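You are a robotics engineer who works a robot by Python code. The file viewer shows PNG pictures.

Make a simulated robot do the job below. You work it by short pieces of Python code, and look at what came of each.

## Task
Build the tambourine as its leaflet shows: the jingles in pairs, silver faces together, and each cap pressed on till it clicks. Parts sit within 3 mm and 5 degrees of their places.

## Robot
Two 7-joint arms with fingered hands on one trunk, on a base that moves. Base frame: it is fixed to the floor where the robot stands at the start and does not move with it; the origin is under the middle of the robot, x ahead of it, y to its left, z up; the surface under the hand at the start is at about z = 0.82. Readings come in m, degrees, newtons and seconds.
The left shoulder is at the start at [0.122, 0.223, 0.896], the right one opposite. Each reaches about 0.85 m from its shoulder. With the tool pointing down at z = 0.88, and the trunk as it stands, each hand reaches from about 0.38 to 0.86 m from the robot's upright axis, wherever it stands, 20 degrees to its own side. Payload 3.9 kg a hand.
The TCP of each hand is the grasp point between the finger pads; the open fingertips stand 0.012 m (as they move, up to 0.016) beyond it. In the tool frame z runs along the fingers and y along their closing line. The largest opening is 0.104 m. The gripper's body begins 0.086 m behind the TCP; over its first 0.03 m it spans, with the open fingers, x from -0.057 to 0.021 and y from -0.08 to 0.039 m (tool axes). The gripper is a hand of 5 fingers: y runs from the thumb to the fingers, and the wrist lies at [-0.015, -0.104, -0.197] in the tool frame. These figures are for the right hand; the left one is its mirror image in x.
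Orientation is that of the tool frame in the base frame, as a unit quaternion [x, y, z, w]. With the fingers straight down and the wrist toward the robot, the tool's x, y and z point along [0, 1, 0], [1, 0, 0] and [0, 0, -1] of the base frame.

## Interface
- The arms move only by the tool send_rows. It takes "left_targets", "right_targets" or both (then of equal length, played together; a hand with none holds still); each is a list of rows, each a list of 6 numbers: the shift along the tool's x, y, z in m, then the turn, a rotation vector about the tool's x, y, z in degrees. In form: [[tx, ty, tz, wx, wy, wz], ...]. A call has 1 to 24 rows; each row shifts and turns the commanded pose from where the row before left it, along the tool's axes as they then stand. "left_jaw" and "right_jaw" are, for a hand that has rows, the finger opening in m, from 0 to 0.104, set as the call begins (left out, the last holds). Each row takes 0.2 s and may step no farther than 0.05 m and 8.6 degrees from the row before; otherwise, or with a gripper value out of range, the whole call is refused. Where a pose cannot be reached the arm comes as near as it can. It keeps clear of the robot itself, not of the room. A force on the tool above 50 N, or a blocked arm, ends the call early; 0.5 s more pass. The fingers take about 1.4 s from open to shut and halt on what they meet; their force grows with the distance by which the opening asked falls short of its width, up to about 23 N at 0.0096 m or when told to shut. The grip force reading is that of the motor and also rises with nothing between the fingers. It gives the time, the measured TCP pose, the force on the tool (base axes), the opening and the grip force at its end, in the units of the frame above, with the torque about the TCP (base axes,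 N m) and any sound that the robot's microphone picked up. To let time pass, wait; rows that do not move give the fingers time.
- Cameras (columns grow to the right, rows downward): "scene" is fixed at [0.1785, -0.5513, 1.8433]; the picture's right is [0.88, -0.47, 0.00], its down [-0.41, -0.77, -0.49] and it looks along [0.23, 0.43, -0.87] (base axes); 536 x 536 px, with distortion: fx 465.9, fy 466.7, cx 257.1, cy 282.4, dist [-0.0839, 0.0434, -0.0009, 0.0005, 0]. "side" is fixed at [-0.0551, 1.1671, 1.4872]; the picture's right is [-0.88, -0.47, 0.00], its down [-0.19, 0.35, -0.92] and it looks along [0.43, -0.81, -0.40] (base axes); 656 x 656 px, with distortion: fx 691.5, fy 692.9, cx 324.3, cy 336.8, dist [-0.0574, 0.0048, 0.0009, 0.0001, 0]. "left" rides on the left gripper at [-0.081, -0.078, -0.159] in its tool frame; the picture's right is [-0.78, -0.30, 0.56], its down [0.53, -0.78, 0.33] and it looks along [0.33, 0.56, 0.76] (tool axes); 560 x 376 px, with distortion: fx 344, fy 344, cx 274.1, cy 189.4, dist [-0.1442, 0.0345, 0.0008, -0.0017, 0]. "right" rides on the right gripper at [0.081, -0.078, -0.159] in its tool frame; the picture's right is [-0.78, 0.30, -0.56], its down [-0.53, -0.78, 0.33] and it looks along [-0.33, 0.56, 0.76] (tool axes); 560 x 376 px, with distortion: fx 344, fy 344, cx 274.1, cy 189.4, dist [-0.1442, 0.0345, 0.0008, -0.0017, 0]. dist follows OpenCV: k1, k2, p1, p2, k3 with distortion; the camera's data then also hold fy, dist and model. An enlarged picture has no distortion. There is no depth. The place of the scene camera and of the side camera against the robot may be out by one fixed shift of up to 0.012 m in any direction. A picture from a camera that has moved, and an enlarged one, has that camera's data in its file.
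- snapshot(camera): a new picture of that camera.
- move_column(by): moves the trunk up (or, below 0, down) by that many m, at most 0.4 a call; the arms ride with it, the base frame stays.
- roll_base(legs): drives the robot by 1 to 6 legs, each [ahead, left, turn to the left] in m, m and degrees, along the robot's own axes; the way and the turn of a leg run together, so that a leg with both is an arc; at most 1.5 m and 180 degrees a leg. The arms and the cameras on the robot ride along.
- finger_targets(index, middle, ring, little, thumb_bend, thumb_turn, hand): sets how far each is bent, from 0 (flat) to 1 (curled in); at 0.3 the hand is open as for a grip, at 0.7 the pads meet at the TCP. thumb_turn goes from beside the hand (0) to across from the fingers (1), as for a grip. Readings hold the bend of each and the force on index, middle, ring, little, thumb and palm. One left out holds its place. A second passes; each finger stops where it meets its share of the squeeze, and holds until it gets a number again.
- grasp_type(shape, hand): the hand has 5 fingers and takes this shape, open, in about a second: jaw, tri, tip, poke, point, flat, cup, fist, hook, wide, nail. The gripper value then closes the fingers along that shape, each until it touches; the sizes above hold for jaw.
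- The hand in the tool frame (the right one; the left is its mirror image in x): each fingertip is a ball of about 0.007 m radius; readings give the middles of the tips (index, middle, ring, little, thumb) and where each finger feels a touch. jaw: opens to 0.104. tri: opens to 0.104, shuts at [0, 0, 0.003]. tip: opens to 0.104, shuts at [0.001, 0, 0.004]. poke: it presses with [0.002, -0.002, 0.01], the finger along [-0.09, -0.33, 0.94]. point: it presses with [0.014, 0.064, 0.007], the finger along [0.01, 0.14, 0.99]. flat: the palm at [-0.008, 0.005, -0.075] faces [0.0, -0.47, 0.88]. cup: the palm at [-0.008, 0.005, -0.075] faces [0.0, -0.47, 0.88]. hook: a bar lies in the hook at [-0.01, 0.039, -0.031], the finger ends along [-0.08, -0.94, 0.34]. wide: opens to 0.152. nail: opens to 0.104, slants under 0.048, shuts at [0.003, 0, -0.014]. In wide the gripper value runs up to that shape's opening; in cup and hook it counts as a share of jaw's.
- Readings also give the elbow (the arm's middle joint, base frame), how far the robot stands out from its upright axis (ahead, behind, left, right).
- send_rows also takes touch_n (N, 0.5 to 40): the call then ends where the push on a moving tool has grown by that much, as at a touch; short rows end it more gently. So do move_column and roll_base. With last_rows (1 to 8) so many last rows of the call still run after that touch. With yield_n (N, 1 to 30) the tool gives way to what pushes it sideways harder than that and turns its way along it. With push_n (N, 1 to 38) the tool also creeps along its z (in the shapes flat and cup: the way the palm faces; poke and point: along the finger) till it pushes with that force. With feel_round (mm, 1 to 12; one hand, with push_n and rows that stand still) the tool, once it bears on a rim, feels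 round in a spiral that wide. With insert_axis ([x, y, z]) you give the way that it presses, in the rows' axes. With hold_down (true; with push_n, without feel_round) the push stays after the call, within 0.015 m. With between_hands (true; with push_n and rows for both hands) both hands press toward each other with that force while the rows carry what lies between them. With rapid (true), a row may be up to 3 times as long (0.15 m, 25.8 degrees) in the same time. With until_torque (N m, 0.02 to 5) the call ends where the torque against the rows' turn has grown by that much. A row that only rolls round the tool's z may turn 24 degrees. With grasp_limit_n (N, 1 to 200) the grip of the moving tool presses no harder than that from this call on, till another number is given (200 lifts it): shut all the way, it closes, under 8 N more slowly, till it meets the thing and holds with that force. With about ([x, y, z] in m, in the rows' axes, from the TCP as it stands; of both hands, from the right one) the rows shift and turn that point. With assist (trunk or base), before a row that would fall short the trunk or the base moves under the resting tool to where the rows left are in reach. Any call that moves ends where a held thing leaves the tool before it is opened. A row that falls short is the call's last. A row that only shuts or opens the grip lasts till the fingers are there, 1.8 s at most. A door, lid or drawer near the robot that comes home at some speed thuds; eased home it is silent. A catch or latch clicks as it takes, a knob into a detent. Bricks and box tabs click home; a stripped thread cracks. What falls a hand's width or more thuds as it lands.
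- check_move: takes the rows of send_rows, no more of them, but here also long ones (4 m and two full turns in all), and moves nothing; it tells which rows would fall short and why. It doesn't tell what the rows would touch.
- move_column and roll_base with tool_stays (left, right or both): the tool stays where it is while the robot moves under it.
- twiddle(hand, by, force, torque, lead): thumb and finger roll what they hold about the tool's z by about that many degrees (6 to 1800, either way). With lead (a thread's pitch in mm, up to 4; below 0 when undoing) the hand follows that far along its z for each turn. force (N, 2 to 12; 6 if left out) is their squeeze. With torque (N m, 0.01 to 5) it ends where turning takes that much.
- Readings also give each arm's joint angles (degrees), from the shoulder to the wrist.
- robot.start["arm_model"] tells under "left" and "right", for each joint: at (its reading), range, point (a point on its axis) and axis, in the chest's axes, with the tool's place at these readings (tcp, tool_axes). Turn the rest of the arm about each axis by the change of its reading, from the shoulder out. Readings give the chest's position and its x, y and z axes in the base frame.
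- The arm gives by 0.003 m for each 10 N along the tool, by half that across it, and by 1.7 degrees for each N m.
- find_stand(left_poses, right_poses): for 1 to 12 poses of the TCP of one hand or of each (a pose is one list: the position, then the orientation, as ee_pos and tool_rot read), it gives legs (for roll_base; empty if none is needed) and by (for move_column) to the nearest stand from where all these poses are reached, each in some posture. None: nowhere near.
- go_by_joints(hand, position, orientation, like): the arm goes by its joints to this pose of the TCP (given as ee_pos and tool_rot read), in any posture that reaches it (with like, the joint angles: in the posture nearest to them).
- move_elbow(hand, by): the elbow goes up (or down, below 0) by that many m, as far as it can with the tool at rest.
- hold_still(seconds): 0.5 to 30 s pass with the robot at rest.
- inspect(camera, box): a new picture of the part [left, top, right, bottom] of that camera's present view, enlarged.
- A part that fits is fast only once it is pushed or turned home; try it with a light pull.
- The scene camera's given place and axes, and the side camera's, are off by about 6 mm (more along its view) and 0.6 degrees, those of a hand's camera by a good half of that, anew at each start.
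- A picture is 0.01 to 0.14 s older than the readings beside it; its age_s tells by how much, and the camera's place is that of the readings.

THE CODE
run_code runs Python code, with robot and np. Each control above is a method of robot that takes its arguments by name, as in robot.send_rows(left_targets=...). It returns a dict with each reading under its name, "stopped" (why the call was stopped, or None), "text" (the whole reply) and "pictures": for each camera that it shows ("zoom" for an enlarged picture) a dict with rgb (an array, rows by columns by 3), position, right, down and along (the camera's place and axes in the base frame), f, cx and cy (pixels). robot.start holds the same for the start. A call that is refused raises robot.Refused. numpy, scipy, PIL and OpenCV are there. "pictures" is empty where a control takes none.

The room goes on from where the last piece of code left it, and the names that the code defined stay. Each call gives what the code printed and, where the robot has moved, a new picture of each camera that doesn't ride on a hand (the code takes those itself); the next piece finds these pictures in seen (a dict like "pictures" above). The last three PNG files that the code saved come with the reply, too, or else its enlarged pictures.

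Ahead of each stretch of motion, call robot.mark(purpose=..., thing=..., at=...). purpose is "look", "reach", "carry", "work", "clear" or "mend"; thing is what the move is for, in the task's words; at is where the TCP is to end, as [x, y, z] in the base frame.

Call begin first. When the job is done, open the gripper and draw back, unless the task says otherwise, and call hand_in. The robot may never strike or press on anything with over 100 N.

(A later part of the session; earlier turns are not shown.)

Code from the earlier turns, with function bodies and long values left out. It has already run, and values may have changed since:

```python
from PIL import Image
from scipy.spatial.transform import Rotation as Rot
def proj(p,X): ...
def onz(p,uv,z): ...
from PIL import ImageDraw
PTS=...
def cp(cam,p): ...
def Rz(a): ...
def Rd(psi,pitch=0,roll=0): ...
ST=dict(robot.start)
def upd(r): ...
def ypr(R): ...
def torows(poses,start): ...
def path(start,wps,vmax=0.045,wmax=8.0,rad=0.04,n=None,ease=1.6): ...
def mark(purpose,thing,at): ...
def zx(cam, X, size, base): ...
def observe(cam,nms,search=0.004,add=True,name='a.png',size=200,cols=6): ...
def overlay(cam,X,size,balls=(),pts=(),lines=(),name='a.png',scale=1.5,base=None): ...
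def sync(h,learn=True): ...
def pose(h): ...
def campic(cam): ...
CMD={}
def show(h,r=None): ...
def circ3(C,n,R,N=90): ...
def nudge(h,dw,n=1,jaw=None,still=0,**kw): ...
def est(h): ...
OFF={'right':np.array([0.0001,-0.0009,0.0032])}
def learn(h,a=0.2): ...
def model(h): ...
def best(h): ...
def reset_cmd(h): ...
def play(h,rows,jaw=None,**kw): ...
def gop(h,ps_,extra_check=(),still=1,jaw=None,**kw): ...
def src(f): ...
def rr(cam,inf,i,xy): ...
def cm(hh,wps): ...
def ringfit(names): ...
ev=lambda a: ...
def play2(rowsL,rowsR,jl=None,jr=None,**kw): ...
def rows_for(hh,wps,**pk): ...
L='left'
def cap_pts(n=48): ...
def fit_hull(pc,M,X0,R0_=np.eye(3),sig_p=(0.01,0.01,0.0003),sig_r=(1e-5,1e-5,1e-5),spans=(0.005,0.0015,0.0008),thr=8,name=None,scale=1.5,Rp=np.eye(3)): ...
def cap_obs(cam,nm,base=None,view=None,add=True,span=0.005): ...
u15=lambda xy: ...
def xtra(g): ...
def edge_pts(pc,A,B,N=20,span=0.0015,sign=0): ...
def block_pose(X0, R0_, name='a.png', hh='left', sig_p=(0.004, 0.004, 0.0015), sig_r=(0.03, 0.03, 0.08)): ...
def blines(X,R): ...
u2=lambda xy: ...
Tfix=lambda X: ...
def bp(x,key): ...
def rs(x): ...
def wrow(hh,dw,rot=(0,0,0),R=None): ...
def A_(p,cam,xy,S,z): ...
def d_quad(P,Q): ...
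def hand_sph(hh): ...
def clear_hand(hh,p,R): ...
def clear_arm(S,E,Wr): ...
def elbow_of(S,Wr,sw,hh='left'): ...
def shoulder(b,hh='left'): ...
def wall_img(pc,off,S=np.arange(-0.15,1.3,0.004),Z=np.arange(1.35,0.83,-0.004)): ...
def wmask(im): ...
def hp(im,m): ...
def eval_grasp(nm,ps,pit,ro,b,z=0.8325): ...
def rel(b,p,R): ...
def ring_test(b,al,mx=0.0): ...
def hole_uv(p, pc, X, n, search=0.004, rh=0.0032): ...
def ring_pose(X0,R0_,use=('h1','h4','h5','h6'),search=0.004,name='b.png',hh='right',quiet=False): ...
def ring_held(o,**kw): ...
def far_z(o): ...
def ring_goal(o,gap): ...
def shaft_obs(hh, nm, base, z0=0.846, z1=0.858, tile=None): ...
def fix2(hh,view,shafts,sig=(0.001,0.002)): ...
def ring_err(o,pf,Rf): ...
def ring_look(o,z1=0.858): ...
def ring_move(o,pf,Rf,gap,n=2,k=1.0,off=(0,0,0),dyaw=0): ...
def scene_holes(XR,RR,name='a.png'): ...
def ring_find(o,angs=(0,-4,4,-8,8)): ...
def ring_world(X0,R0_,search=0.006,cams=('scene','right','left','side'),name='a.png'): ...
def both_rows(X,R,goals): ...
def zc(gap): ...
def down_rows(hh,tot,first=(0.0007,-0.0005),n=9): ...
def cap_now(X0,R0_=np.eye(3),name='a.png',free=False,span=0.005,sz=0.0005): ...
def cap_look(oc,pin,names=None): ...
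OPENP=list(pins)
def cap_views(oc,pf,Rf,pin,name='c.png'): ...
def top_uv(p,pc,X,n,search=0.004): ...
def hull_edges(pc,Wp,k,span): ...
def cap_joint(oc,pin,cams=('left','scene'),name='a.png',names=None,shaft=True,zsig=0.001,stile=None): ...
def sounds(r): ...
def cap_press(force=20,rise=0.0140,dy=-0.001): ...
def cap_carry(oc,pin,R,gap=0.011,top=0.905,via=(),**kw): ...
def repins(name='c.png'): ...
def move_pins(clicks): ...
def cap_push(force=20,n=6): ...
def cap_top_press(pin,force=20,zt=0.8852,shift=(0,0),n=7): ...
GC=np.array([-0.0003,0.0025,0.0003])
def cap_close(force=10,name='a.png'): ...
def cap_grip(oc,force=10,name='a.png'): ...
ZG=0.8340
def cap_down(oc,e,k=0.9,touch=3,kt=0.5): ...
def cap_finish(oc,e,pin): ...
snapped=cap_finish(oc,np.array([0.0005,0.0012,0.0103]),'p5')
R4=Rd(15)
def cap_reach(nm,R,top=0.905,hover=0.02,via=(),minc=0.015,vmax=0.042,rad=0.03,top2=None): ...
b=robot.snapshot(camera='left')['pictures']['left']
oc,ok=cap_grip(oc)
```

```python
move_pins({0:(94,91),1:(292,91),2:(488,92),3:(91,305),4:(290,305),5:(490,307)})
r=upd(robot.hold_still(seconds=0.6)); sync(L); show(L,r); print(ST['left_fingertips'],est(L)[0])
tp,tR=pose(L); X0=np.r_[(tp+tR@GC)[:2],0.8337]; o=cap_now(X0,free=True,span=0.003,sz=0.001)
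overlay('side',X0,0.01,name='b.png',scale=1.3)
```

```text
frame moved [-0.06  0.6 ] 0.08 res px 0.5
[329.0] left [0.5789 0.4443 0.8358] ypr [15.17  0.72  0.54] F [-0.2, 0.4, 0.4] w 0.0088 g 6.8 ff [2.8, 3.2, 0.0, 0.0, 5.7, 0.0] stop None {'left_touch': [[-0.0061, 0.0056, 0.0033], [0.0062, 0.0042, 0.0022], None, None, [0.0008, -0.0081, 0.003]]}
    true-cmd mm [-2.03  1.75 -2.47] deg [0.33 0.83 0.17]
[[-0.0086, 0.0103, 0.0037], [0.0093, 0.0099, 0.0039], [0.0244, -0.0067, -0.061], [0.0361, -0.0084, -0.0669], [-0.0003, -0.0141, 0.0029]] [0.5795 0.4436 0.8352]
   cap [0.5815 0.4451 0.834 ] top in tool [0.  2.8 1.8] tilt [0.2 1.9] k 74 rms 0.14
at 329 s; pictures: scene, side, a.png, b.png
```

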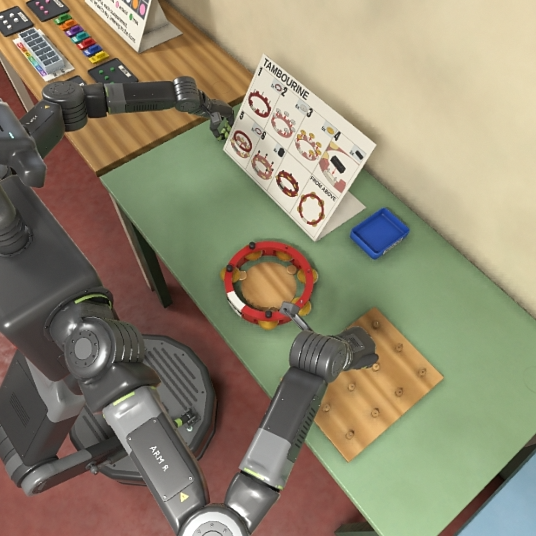

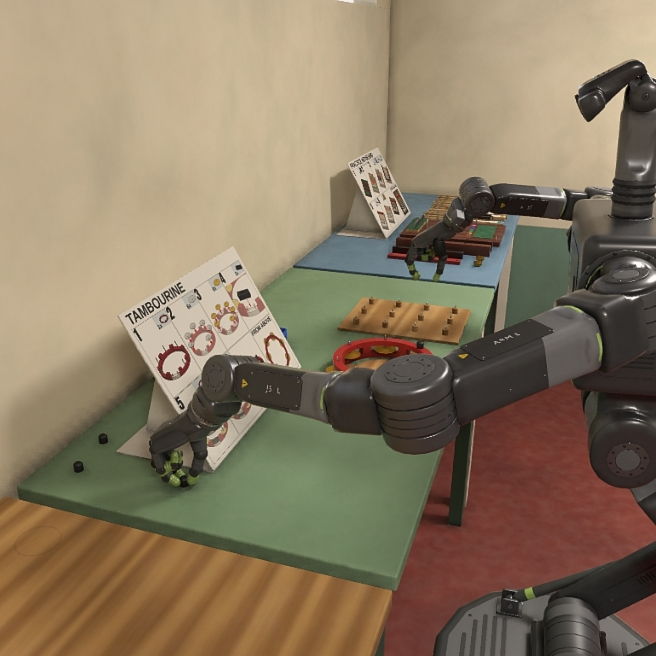

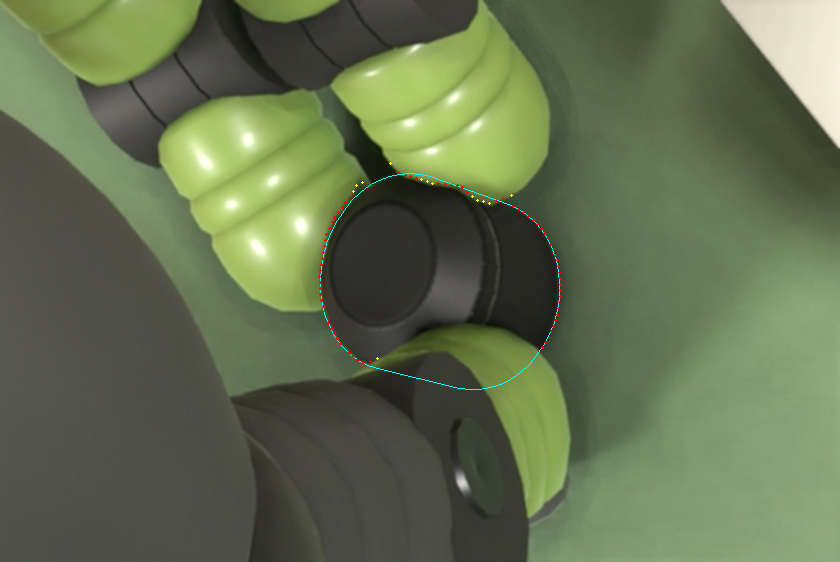

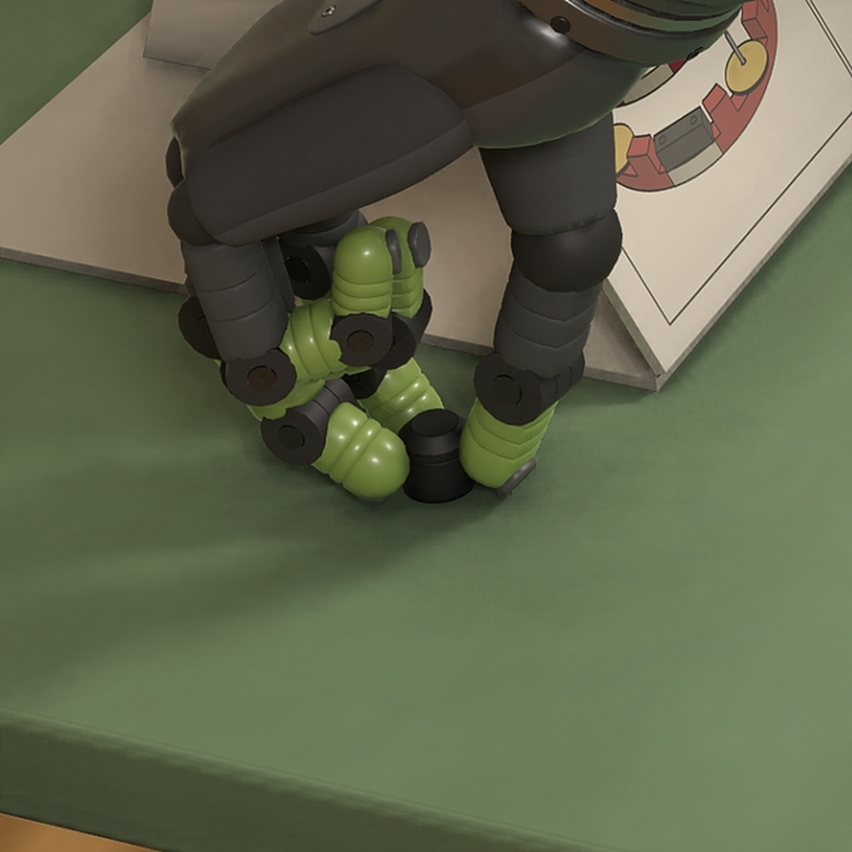

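```python
def cap_carry(oc,pin,R,gap=0.011,top=0.905,via=(),top0=None,rad=0.03,minc=0.015,vmax=0.042,**kw):
    p=model(L); R1=CMD[L][1]; tgt=PTS[pin]+[0,0,gap]-R@oc['Bt']
    ps_=path((p,R1),[(np.r_[p[:2],top0 or top],R1)]+list(via)+[(np.r_[tgt[:2],top+0.008],R),(tgt,R)],vmax=vmax,wmax=8,rad=rad,ease=2.2)
    c=np.min([clear_hand(L,q,Q)[:2] for q,Q in ps_],0); print('   clearance',c.round(3),len(ps_))
    if c.min()<minc: raise RuntimeError('too close')
    mark('carry','cap',tgt-[0,0,gap+0.0085])
    gop(L,ps_,extra_check=[(tgt-[0,0,0.03],R)])
    return cap_joint(oc,pin,**kw)
oc=dict(Xt=np.array([0,0.0030,0.0005]),Rt=pose(L)[1].T); oc['Bt']=oc['Xt']-0.015*oc['Rt'][:,2]
oc,e=cap_carry(oc,'p4',Rd(-40),via=[(np.array([0.485,0.43,0.91]),Rd(10))],top0=0.885,rad=[0.025,0.06,0.03],top=0.908)
```

```text
clearance [0.024 0.221] 17
[333.0] left [ 0.5364 -0.0187  0.8925] ypr [-39.88   0.52  -0.41] F [0.6, 0.5, -0.7] w 0.009 g 10.1 ff [3.8, 5.6, 0.0, 0.0, 8.0, 0.0] stop None {'left_touch': [[-0.0049, 0.0058, 0.0031], [0.0059, 0.006, 0.004], None, None, [0.0017, -0.0082, 0.0021]]}
    true-cmd mm [-0.96  0.33 -4.5 ] deg [0.03 0.66 0.12]
    rows 18 err mm [ 0.2 -0.5 -2.1]
left43 p2:[ 0.04 -1.94] p3:[ 0.43 -1.82]
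   cap top in tool [0.3 2.5 0.9] tilt [-0.3  3.6] cam shift [-0.3  1.4 -0.8] q [np.float64(0.16), np.float64(0.15)] | bottom - pin [-0.1  0.8  8.6]
at 333 s; pictures: scene, side, b.png, a.png
```

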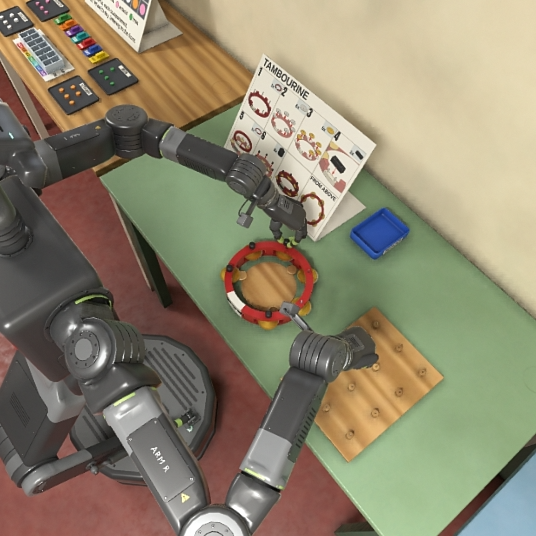

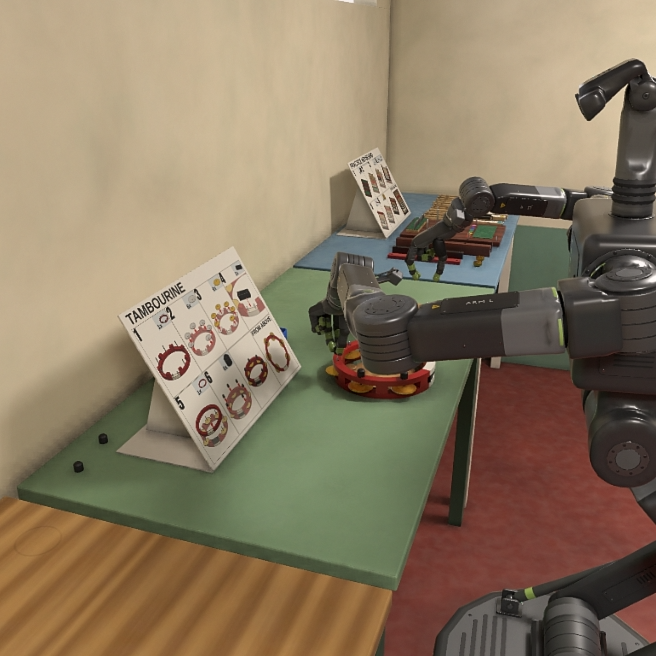

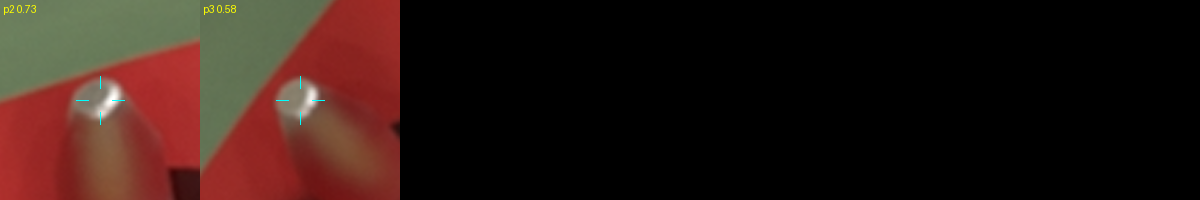

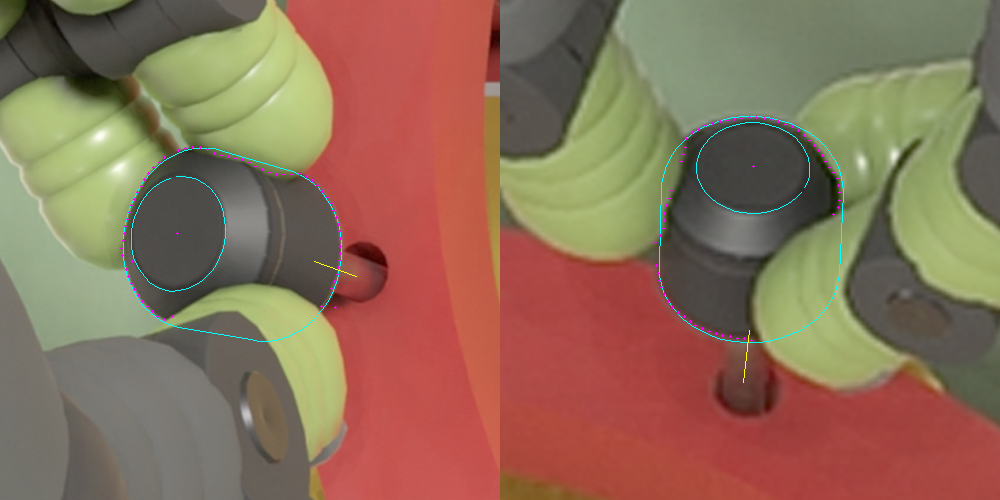

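```python
snapped=cap_finish(oc,e,'p4'); print(snapped)
overlay(L,PTS['p4'],0.02,name='a.png')
```

```text
[334.4] left [ 0.5356 -0.0188  0.875 ] ypr [-39.82   1.73   1.19] F [0.0, 0.5, 0.0] w 0.0092 g 10.1 ff [3.2, 5.5, 0.0, 0.0, 8.6, 0.1] stop None {'left_touch': [[-0.0053, 0.0064, 0.0024], [0.0049, 0.0058, 0.0039], None, None, [0.0011, -0.0068, 0.002]]}
    true-cmd mm [-1.86  1.52 -5.5 ] deg [0.24 0.42 0.19]
   past the tip mm 8.4 []
[336.1] left [ 0.5351 -0.0193  0.8832] ypr [-39.7    1.74   1.11] F [-0.6, -0.8, -1.0] w 0.018 g 0.0 ff [0.0, 0.0, 0.0, 0.0, 0.1, 0.1] stop None {}
    true-cmd mm [-0.64  0.75  0.56] deg [-0.02  0.03 -0.  ]
   cap - pin [-0.1 -0.9  0. ] in tool [0.2 4.  9.1] 0.16
[337.4] left [ 0.5377 -0.019   0.8859] ypr [-39.75   1.68   1.19] F [2.1, 0.2, 2.9] w 0.0022 g 4.4 ff [0.9, 3.2, 0.0, 0.1, 3.6, 0.0] stop None {'left_touch': [[-0.0046, 0.0006, 0.0048], [0.0052, 0.0052, 0.0113], None, None, [0.0001, -0.0054, 0.009]]}
    true-cmd mm [1.95 1.1  3.25] deg [-0.   -0.06 -0.06]
[338.8] left [ 0.5366 -0.0188  0.8825] ypr [-39.82   1.27   1.49] F [-0.6, 2.2, 20.4] w 0.0028 g 4.9 ff [1.5, 5.5, 0.0, 0.0, 16.8, 0.1] stop None {'left_touch': [[-0.0045, 0.0031, 0.0072], [0.0056, 0.0052, 0.0097], None, None, [0.0002, -0.0082, 0.0088]]}
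    true-cmd mm [ 0.17  0.8  -0.25] deg [0.03 0.01 0.01]
   down 2.2 [] [0.14, 0.1, -0.01] [0.16, 2.32, 14.49]
False
at 339 s; pictures: scene, side, a.png
```

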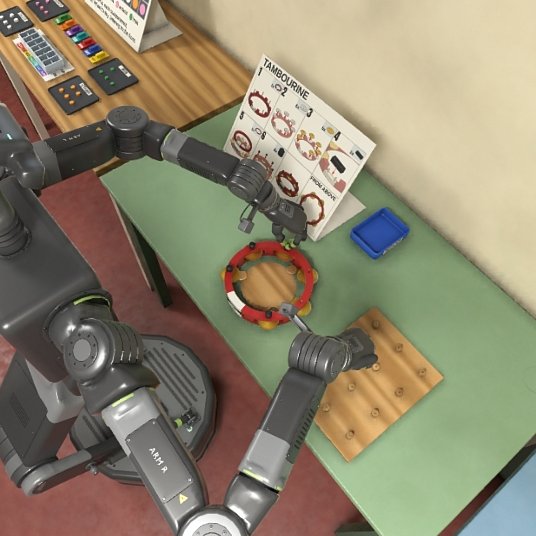

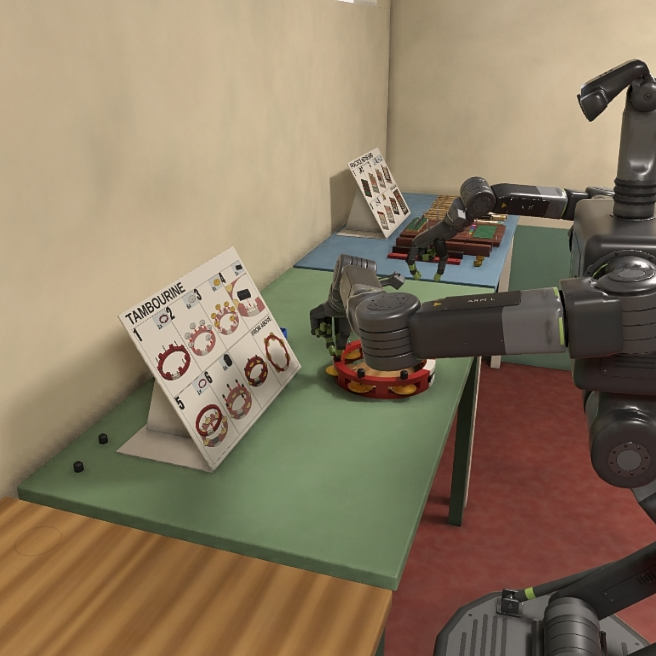

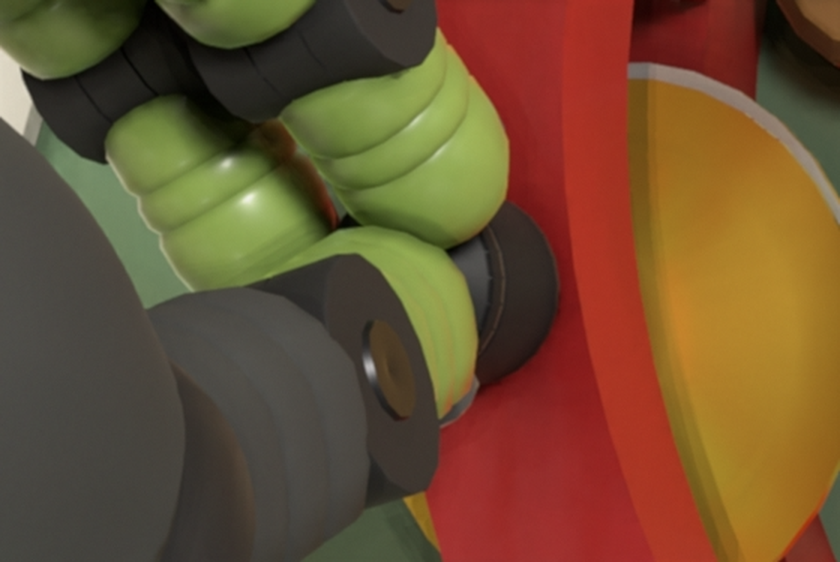

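```python
snapped=cap_push(27,5); print(snapped)
overlay(L,PTS['p4'],0.02,name='a.png')
```

```text
[340.0] left [ 0.5359 -0.0203  0.8836] ypr [-39.71   1.19   1.52] F [-1.6, 4.0, 27.9] w 0.0032 g 5.0 ff [1.5, 5.6, 0.1, 0.0, 25.6, 0.1] stop None {'left_touch': [[-0.0056, 0.004, 0.0078], [0.0045, 0.0051, 0.0099], None, None, [-0.0002, -0.008, 0.0086]], 'heard': 'snap'}
    true-cmd mm [-0.13  0.07  0.47] deg [ 0.07 -0.01 -0.01]
   down -0.4 ['heard: snap'] [0.2, 0.13, 0.02] [-1.08, 3.35, 25.04]
True
at 340 s; pictures: scene, side, a.png
```

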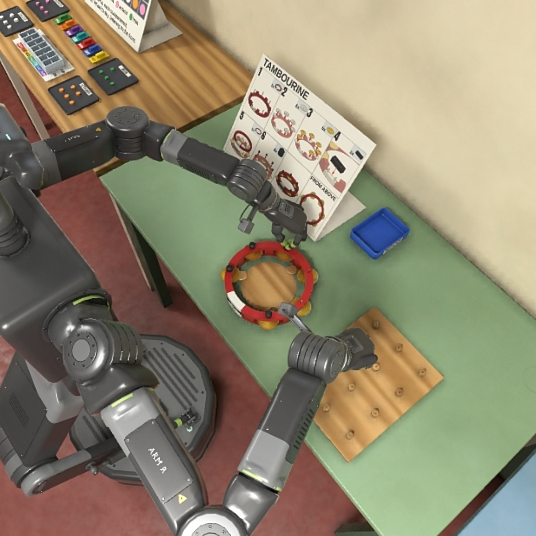

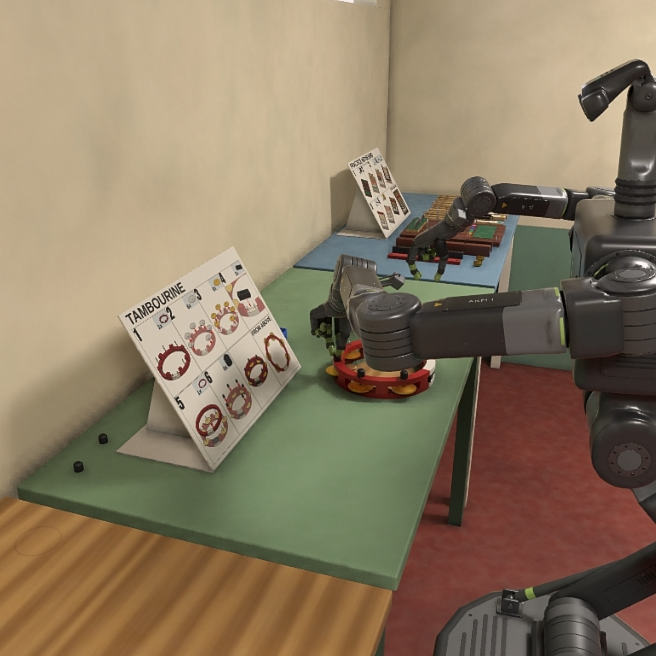

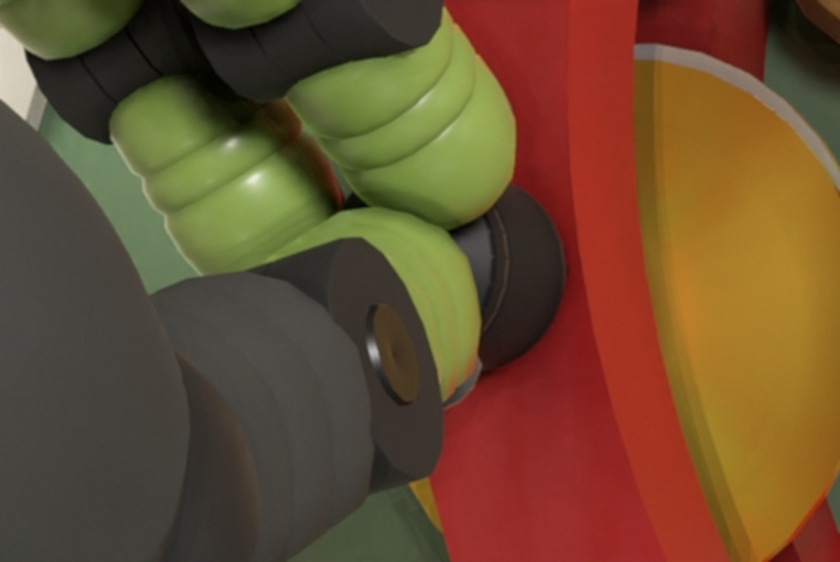

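```python
OPENP.remove('p4'); CMD[L]=(CMD[L][0]-[0,0,0.002],CMD[L][1])
B0=np.array(ST['robot x, y, heading']); B1_=np.array([0.11,0.115,-22.0])
def as_now(p,R,b=None):
    b=B1_ if b is None else b; q,Q=rel(b,p,R); return np.r_[B0[:2],0]+Rz(B0[2])@q,Rz(B0[2])@Q
HOV=(np.array([0.50,0.01,0.945]),Rd(-65))
def far_way(nm,R,zt=0.90):
    g=np.r_[PTS[nm][:2],ZG]
    return [(np.array([0.50,0.25,0.935]),Rd(-78)),(np.array([0.56,0.50,0.92]),R),(np.array([g[0]-0.03,0.505,zt]),R),(np.r_[g[:2],zt-0.015],R),(g+[0,0,0.02],R)],g
for nm,R in(('c5',Rd(-78,-1,5)),('c6',Rd(-80,-2,9)),('c6',Rd(-84,-2,9)),('c6',Rd(-84,0,11))):
    wp,g=far_way(nm,R); ps_=path(HOV,wp,vmax=0.042,wmax=8,rad=[0.08,0.08,0.03,0.02],ease=2.2)+[(g,R)]
    c=np.array([clear_hand(L,q,Q)[:2] for q,Q in ps_]); S=shoulder(B1_); ca=[]
    for q,Q in ps_:
        Wr=q+Q@[0.015,-0.104,-0.197]; ca.append((min(clear_arm(S,elbow_of(S,Wr,sw),Wr) for sw in(-35,0,35)),np.linalg.norm(Wr-S)))
    ca=np.array(ca); print(nm,ypr(R),len(ps_),'leaflet/wall',c.min(0).round(3),'arm',ca[:,0].min().round(3),'dist',ca[:,1].min().round(3),ca[:,1].max().round(3))
    tp_=[(model(L)+[0,0,0.05],CMD[L][1])]+[as_now(*w) for w in [HOV]+ps_[1::2]+[ps_[-1]]]
    print('   ',robot.check_move(left_targets=torows(tp_,(model(L),CMD[L][1])))['text'].split('\n')[0][:200])
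for pin in('p2','p3'):
    tp_=[(model(L)+[0,0,0.05],CMD[L][1])]+[as_now(*w) for w in [HOV,(PTS[pin]+[0,0,0.04],Rd(-50,-2,9)),(PTS[pin],Rd(-50,-2,9))]]
    print(pin,robot.check_move(left_targets=torows(tp_,(model(L),CMD[L][1])))['text'].split('\n')[0][:200])
```

```text
c5 [-78.  -1.   5.] 21 leaflet/wall [0.034 0.031] arm 0.082 dist 0.274 0.614
    every row is in reach
c6 [-80.  -2.   9.] 23 leaflet/wall [0.038 0.023] arm 0.051 dist 0.274 0.595
    every row is in reach
c6 [-84.  -2.   9.] 23 leaflet/wall [0.037 0.025] arm 0.05 dist 0.274 0.603
    every row is in reach
c6 [-84.   0.  11.] 23 leaflet/wall [0.035 0.027] arm 0.047 dist 0.274 0.594
    every row is in reach
p2 every row is in reach
p3 every row is in reach
at 340 s; pictures: scene, side
```

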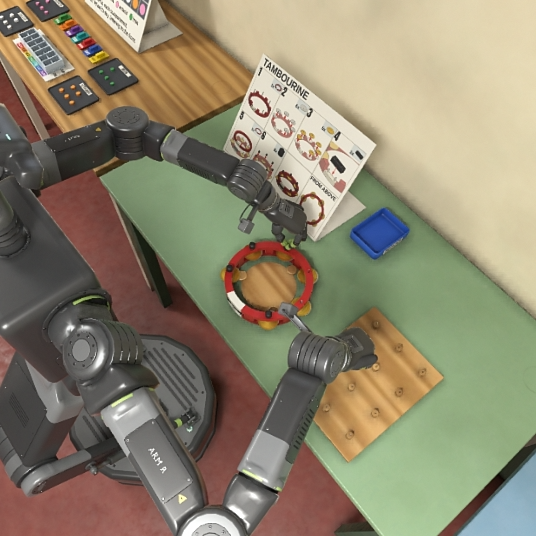

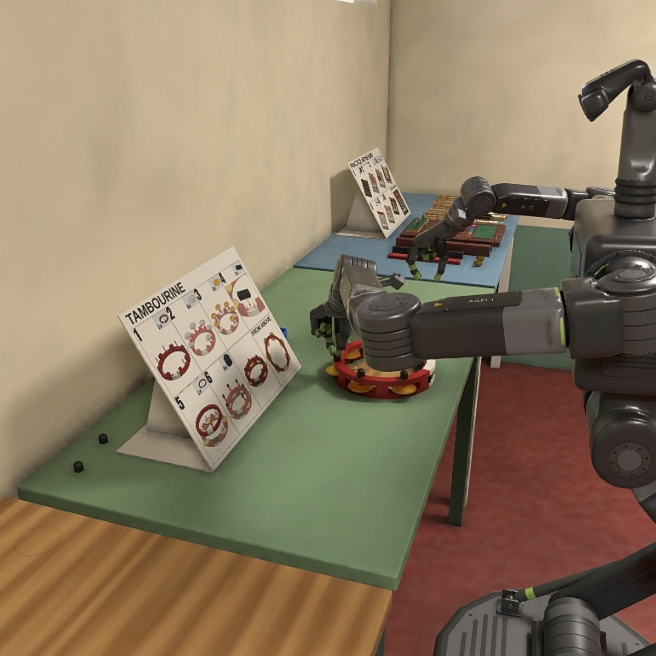

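```python
p=model(L); mark('clear','cap',HOV[0])
ps_=path((p,CMD[L][1]),[(np.r_[p[:2],0.915],CMD[L][1]),HOV],vmax=0.03,wmax=8,rad=0.02,ease=1.8)
gop(L,ps_,jaw=0.028,still=0); reset_cmd(L)
th=B1_[2]-B0[2]; d=B1_[:2]-B0[:2]; u=(Rz(-(B0[2]+th/2))@np.r_[d,0])[:2]/np.sinc(th/360); print(u,th)
mark('reach','cap',np.r_[PTS['c5'][:2],ZG])
r=upd(robot.roll_base(legs=[[float(u[0]),float(u[1]),float(th)]],tool_stays='left')); print(r['stopped'],ST['robot x, y, heading'],ST['chest position'],sounds(r))
for hh in('left','right'): sync(hh); reset_cmd(hh); print(hh,CMD[hh][0],ypr(CMD[hh][1]),ST[hh+'_joint angles'],ST[hh+'_elbow'])
v,o=observe(L,OPENP,search=0.006,name='b.png',add=False)
b=robot.snapshot(camera='left')['pictures']['left']; Image.fromarray(b['rgb']).resize((1120,752),Image.LANCZOS).save('a.png')
```

```text
[342.4] left [0.4997 0.011  0.9402] ypr [-65.49   0.46  -0.67] F [-0.3, 0.3, -0.3] w 0.0303 g 0.0 ff [0.1, 0.0, 0.0, 0.0, 0.0, 0.1] stop None {}
    true-cmd mm [-0.27  0.97 -4.76] deg [ 0.14  0.8  -0.49]
    rows 7 err mm [-0.1  0.3 -6.2]
[0.1025 0.1224] -34.7
None [0.1126, 0.1156, -21.9] [0.0982, 0.117, 1.1581] []
left [0.5022 0.0131 0.9384] [-65.26   0.54  -0.63] [81.3, 42.5, -81.2, 125.5, 60.3, -67.1, 42.4] [0.5278, 0.4102, 1.1084]
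right [ 0.2961 -0.4467  0.9608] [-29.09   0.45  -0.48] [119.6, 101.1, -112.5, 122.7, -111.8, 64.6, -146.8] [-0.102, -0.3926, 1.1287]
left44 p2:[-0.53 -1.76] p3:[-0.15 -1.54]
at 348 s; pictures: scene, side, b.png, a.png
```

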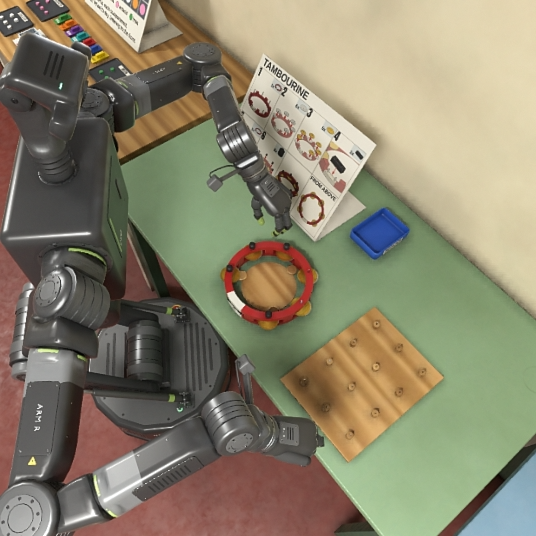

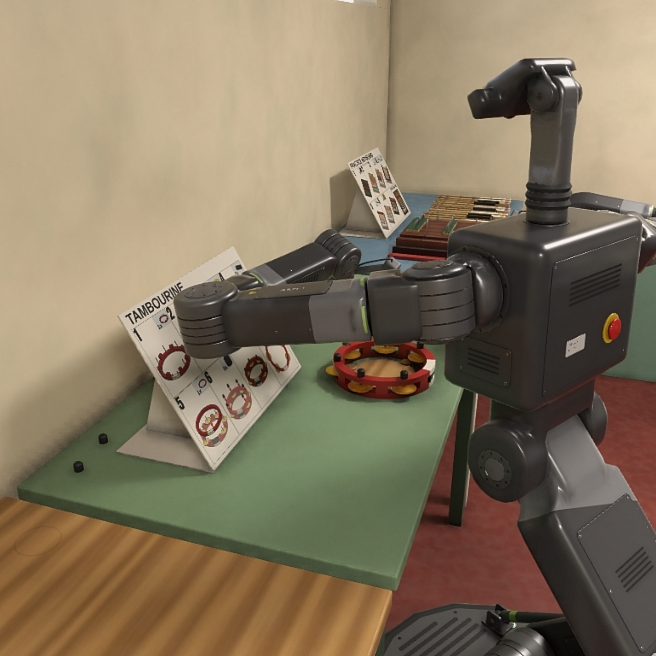

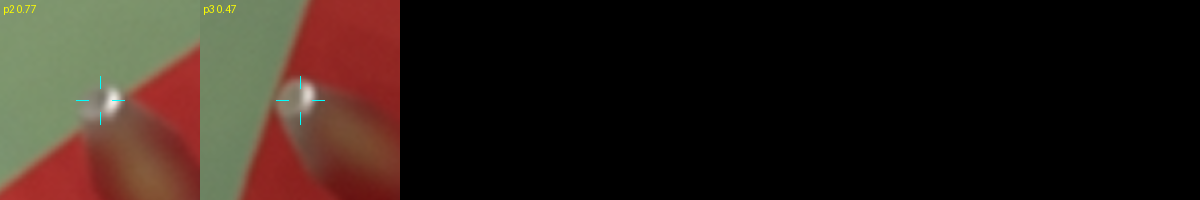

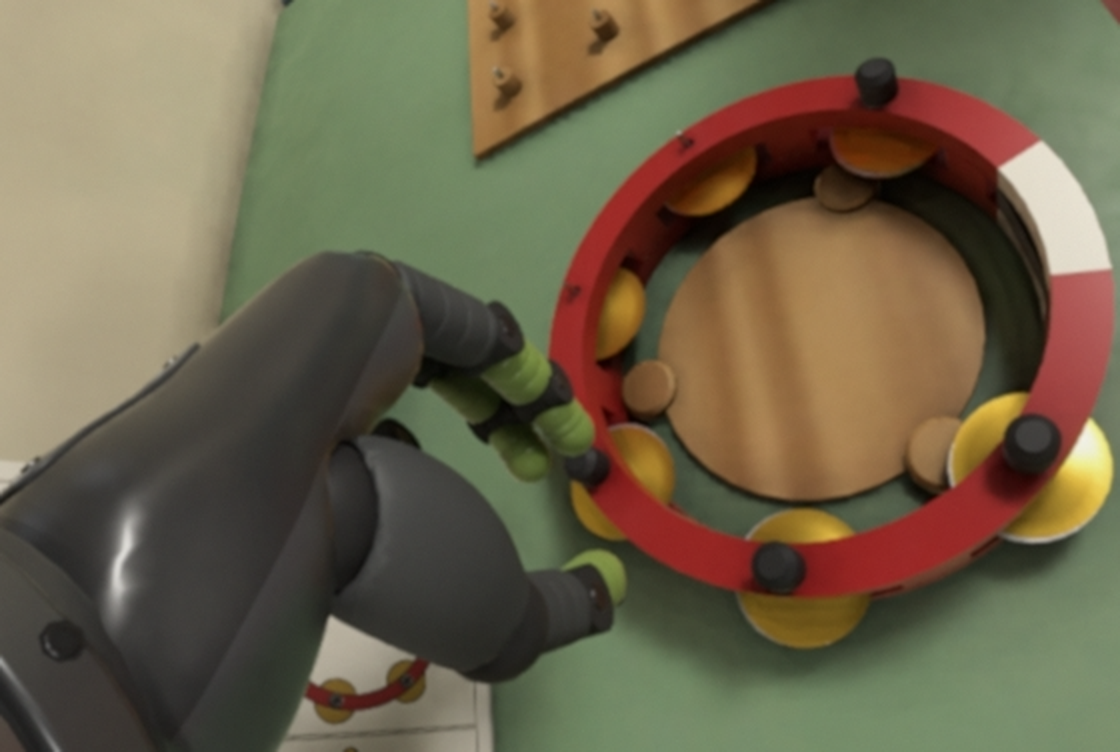

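```python
def far_reach(nm,R):
    wp,g=far_way(nm,R); g=g.copy(); p=model(L); R1=CMD[L][1]
    pre=[] if p[2]>0.92 else [(np.r_[p[:2],0.925],R1),(np.array([0.50,0.03,0.935]),Rd(-70))]
    ps_=path((p,R1),pre+wp,vmax=0.04,wmax=8,rad=[0.025,0.06][:len(pre)]+[0.08,0.08,0.03,0.02],ease=2.2)
    c=np.min([clear_hand(L,q,Q)[:2] for q,Q in ps_+[(g,R)]],0); print('   clearance',c.round(3),len(ps_))
    if c.min()<0.018: raise RuntimeError('too close')
    mark('reach','cap',g)
    gop(L,ps_,extra_check=[(g,R)],jaw=0.028); learn(L,0.6); print(ST['left_joint angles'],ST['left_elbow'])
    return cap_now(PTS[nm])
R5=Rd(-78,-1,5); oc=far_reach('c5',R5)
o6=cap_obs('left','c6',view='left_c5',span=0.006,add=False)
overlay('side',PTS['c5']+[0,0,0.08],0.15,name='b.png',scale=1.4)
b=robot.snapshot(camera='left')['pictures']['left']; Image.fromarray(b['rgb']).resize((1120,752),Image.LANCZOS).save('c.png')
```

```text
clearance [0.034 0.031] 20
[352.7] left [0.763  0.4987 0.8537] ypr [-77.7   -0.83   5.02] F [0.1, 0.6, 0.7] w 0.0303 g 0.0 ff [0.1, 0.0, 0.0, 0.0, 0.0, 0.0] stop None {}
    true-cmd mm [-2.64  1.79 -0.33] deg [0.17 0.02 0.31]
    rows 21 err mm [-2.6  1.1 -1.3]
[76.7, 68.9, -89.3, 40.2, 137.0, -72.6, -98.5] [0.4474, 0.5392, 1.119]
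   cap [0.7657 0.4939 0.8319] top in tool [-0.4  5.  21.9] tilt [-0. -0.] k 112 rms 0.12
   left c6 [-0.54 -2.81 -0.01] k 63 rms 0.05 bias 0.0
at 353 s; pictures: scene, side, a.png, b.png, c.png
```

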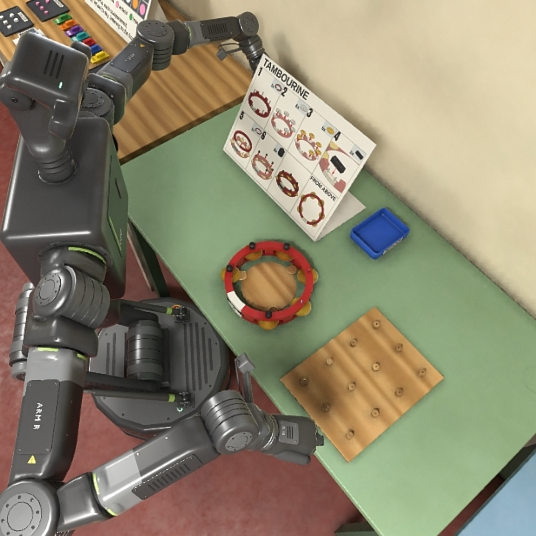

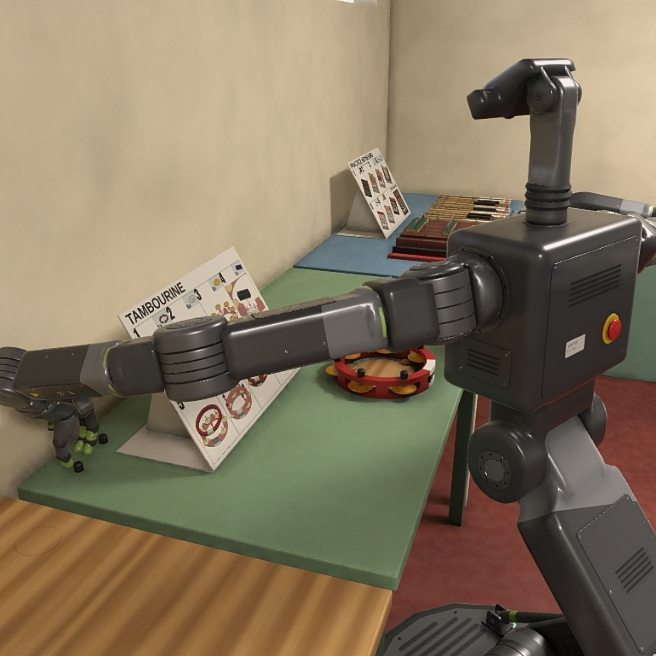

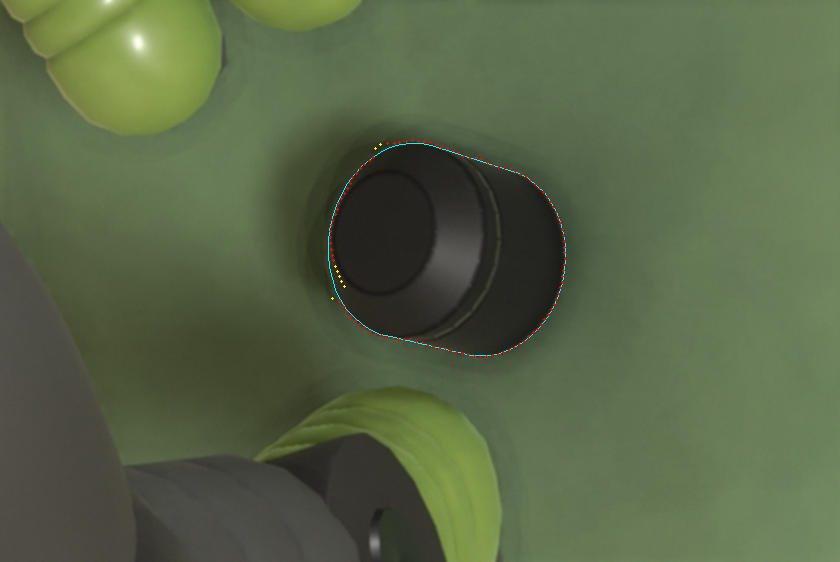

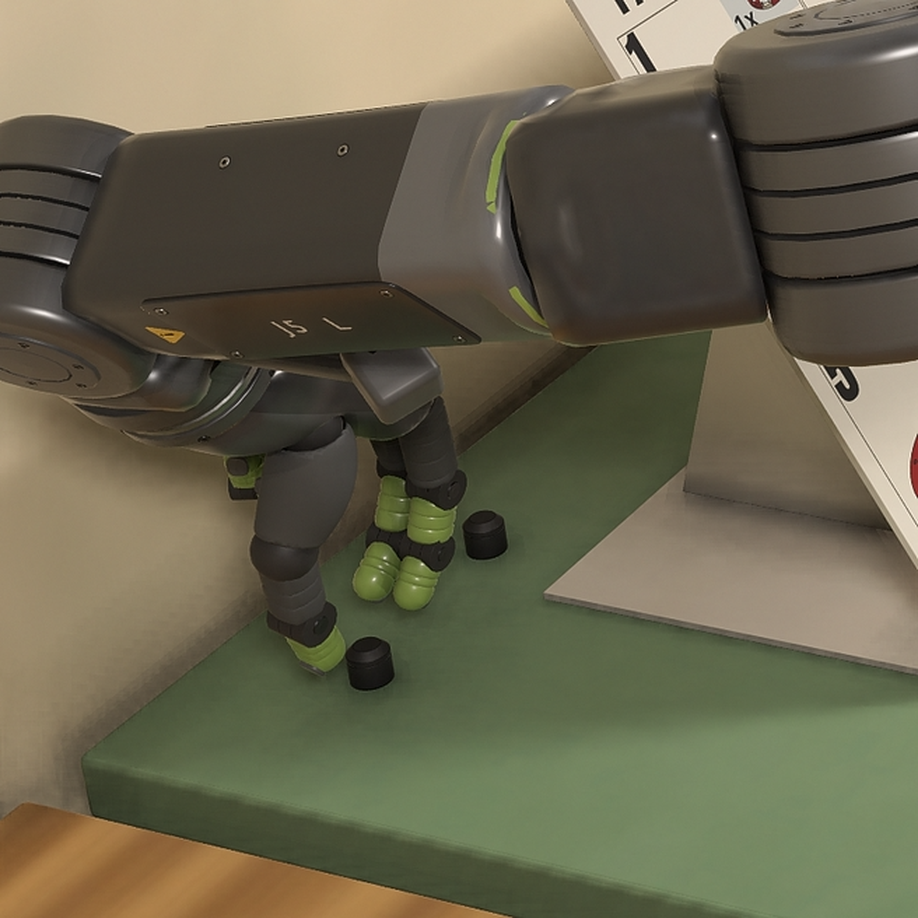

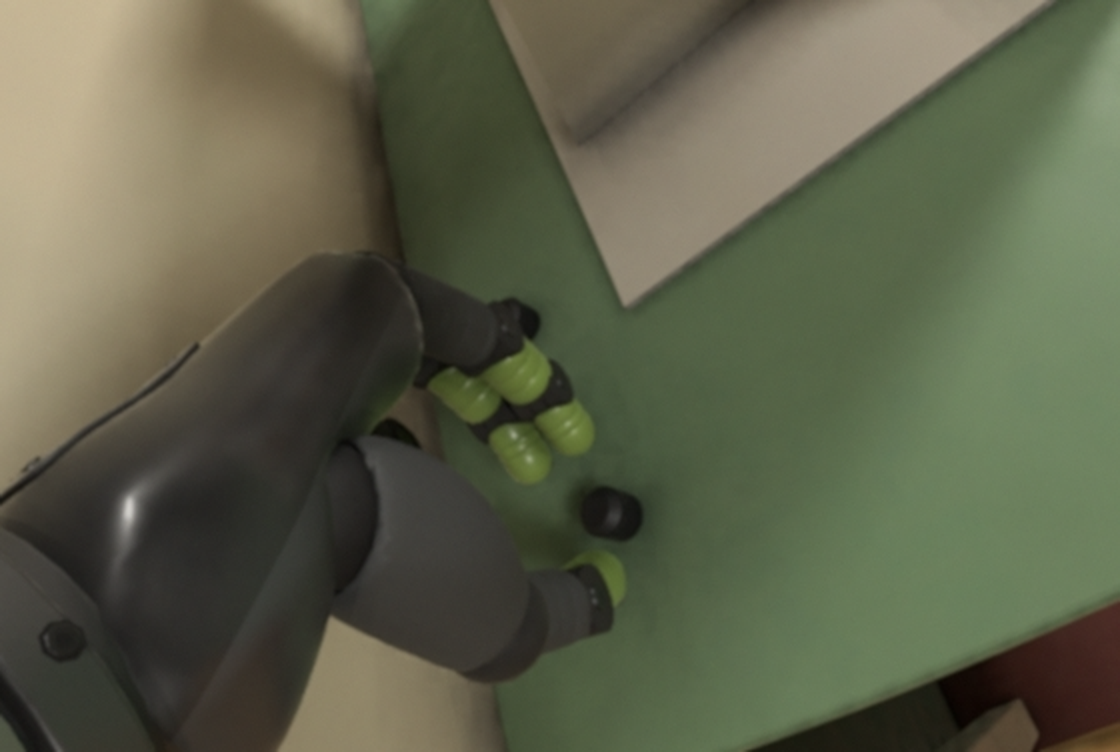

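```python
import inspect as _i
print(pose('left'), PTS, OPENP)
```

```text
(array([0.763 , 0.4987, 0.8537]), array([[ 0.9732,  0.2124,  0.0885],
       [ 0.2129, -0.9771,  0.0046],
       [ 0.0874,  0.0144, -0.9961]])) {'p1': array([ 0.4073, -0.1651,  0.8672]), 'p2': array([ 0.494 , -0.1706,  0.8672]), 'p3': array([ 0.5523, -0.1061,  0.8672]), 'p4': array([ 0.5383, -0.0205,  0.8672]), 'p5': array([0.4626, 0.0219, 0.8673]), 'p6': array([ 0.3821, -0.0107,  0.8672]), 'h6': array([ 0.9018, -0.2018,  0.8305]), 'h5': array([ 0.9327, -0.2829,  0.8305]), 'h4': array([ 0.8886, -0.3576,  0.8305]), 'h3': array([ 0.8026, -0.3698,  0.8305]), 'h2': array([ 0.7396, -0.3101,  0.8305]), 'h1': array([ 0.7469, -0.2237,  0.8305]), 'g00': array([ 0.6283, -0.2983,  0.838 ]), 'g01': array([ 0.6408, -0.3723,  0.838 ]), 'g02': array([ 0.6531, -0.4461,  0.838 ]), 'g10': array([ 0.5542, -0.3106,  0.838 ]), 'g11': array([ 0.5667, -0.3845,  0.838 ]), 'g12': array([ 0.5791, -0.4582,  0.838 ]), 's00': array([ 0.4801, -0.3233,  0.8451]), 's01': array([ 0.4925, -0.3973,  0.8451]), 's02': array([ 0.5049, -0.4712,  0.8451]), 's10': array([ 0.406 , -0.3358,  0.8451]), 's11': array([ 0.4185, -0.4098,  0.8451]), 's12': array([ 0.4308, -0.4836,  0.8451]), 'd1': array([ 0.3623, -0.1117,  0.8433]), 'd2': array([ 0.3564, -0.0763,  0.8433]), 'c1': array([0.4415, 0.1244, 0.8335]), 'c2': array([0.3385, 0.2113, 0.8335]), 'c3': array([0.461 , 0.3209, 0.8335]), 'c4': array([0.5811, 0.444 , 0.8335]), 'c5': array([0.7657, 0.4969, 0.8335]), 'c6': array([0.7936, 0.4107, 0.8335]), 'b1': array([0.4449, 0.374 , 0.8339]), 'b2': array([0.4157, 0.3952, 0.8339])} ['p2', 'p3']
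at 353 s; pictures: none, as the robot has not moved
```

```python
mark('reach','cap',np.r_[oc['X'][:2],ZG])
oc,ok=cap_grip(oc); print(ok, ST['left_touch'], ST['left_grasp_force'], ST['left_finger forces'])
```

```text
[355.9] left [0.7667 0.496  0.8367] ypr [-77.87  -0.91   5.08] F [0.6, 0.0, 0.0] w 0.0067 g 7.8 ff [4.9, 1.2, 0.0, 0.1, 5.6, 0.0] stop None {'left_touch': [[-0.0069, 0.0074, 0.0023], [0.0051, 0.0026, 0.0024], None, None, [-0.0013, -0.0067, 0.0015]]}
    true-cmd mm [-0.79  0.81  2.81] deg [ 0.11 -0.06  0.13]
   est z 0.835 [[-0.0093, 0.0112, 0.0033], [0.0088, 0.0042, 0.0023], [0.0239, -0.0066, -0.0602], [0.0353, -0.0079, -0.067], [0.001, -0.0124, 0.0021]]
   cap top in tool [-3.5  3.4  1. ] 0.15
False [[-0.0069, 0.0074, 0.0023], [0.0051, 0.0026, 0.0024], None, None, [-0.0013, -0.0067, 0.0015]] 7.8 [4.9, 1.2, 0.0, 0.1, 5.6, 0.0]
at 356 s; pictures: scene, side, a.png
```

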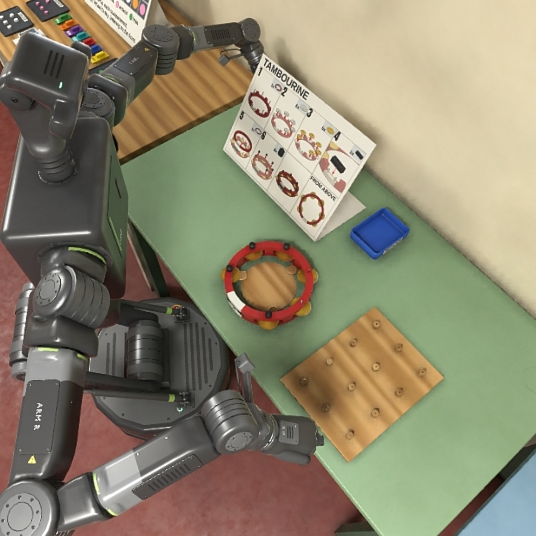

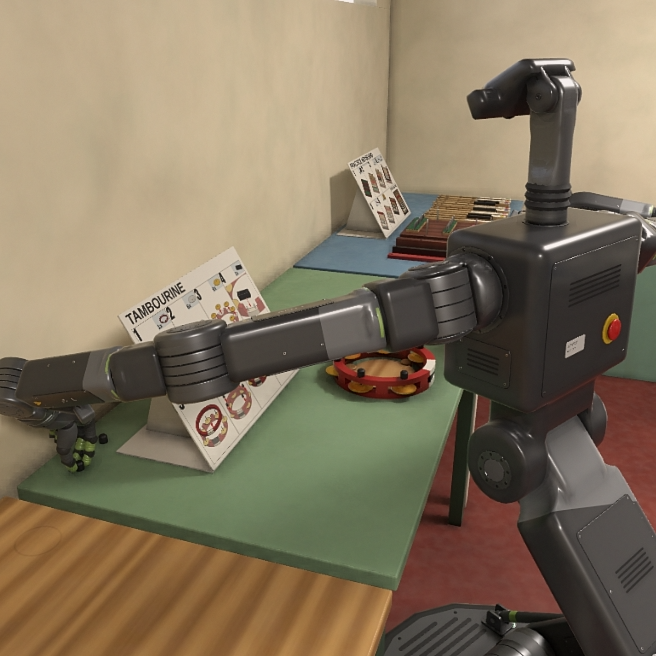

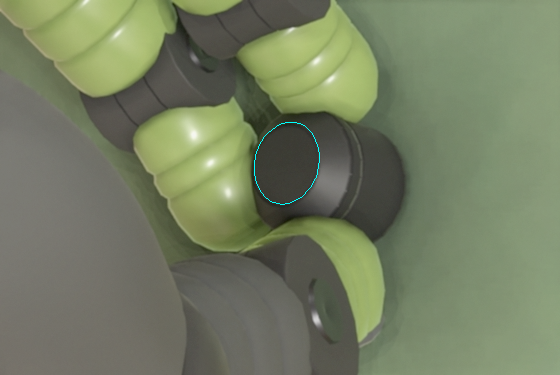

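```python
r=robot.hold_still(seconds=0.6); sync(r) if 'sync' in globals() else None
print(ST['left_touch'], ST['left_grasp_force'], ST['left_finger forces'], ST['left_fingertips'], r.get('left_ft_force'))
print({k:v for k,v in r.items() if k.startswith('left') and k not in('left_joint angles',)})
oc=cap_now(oc['X'],free=False,span=0.002,sz=0.002)
```

```text
Traceback (most recent call last):
  File "code172", line 1, in <module>
    r=robot.hold_still(seconds=0.6); sync(r) if 'sync' in globals() else None
                                     ~~~~^^^
  File "code23", line 4, in sync
    b=robot.snapshot(camera=h)['pictures'][h]; c,C=np.array(b['position'],float),camR(b)
      ~~~~~~~~~~~~~~^^^^^^^^^^
Refused: no such camera
at 357 s; pictures: scene, side
```

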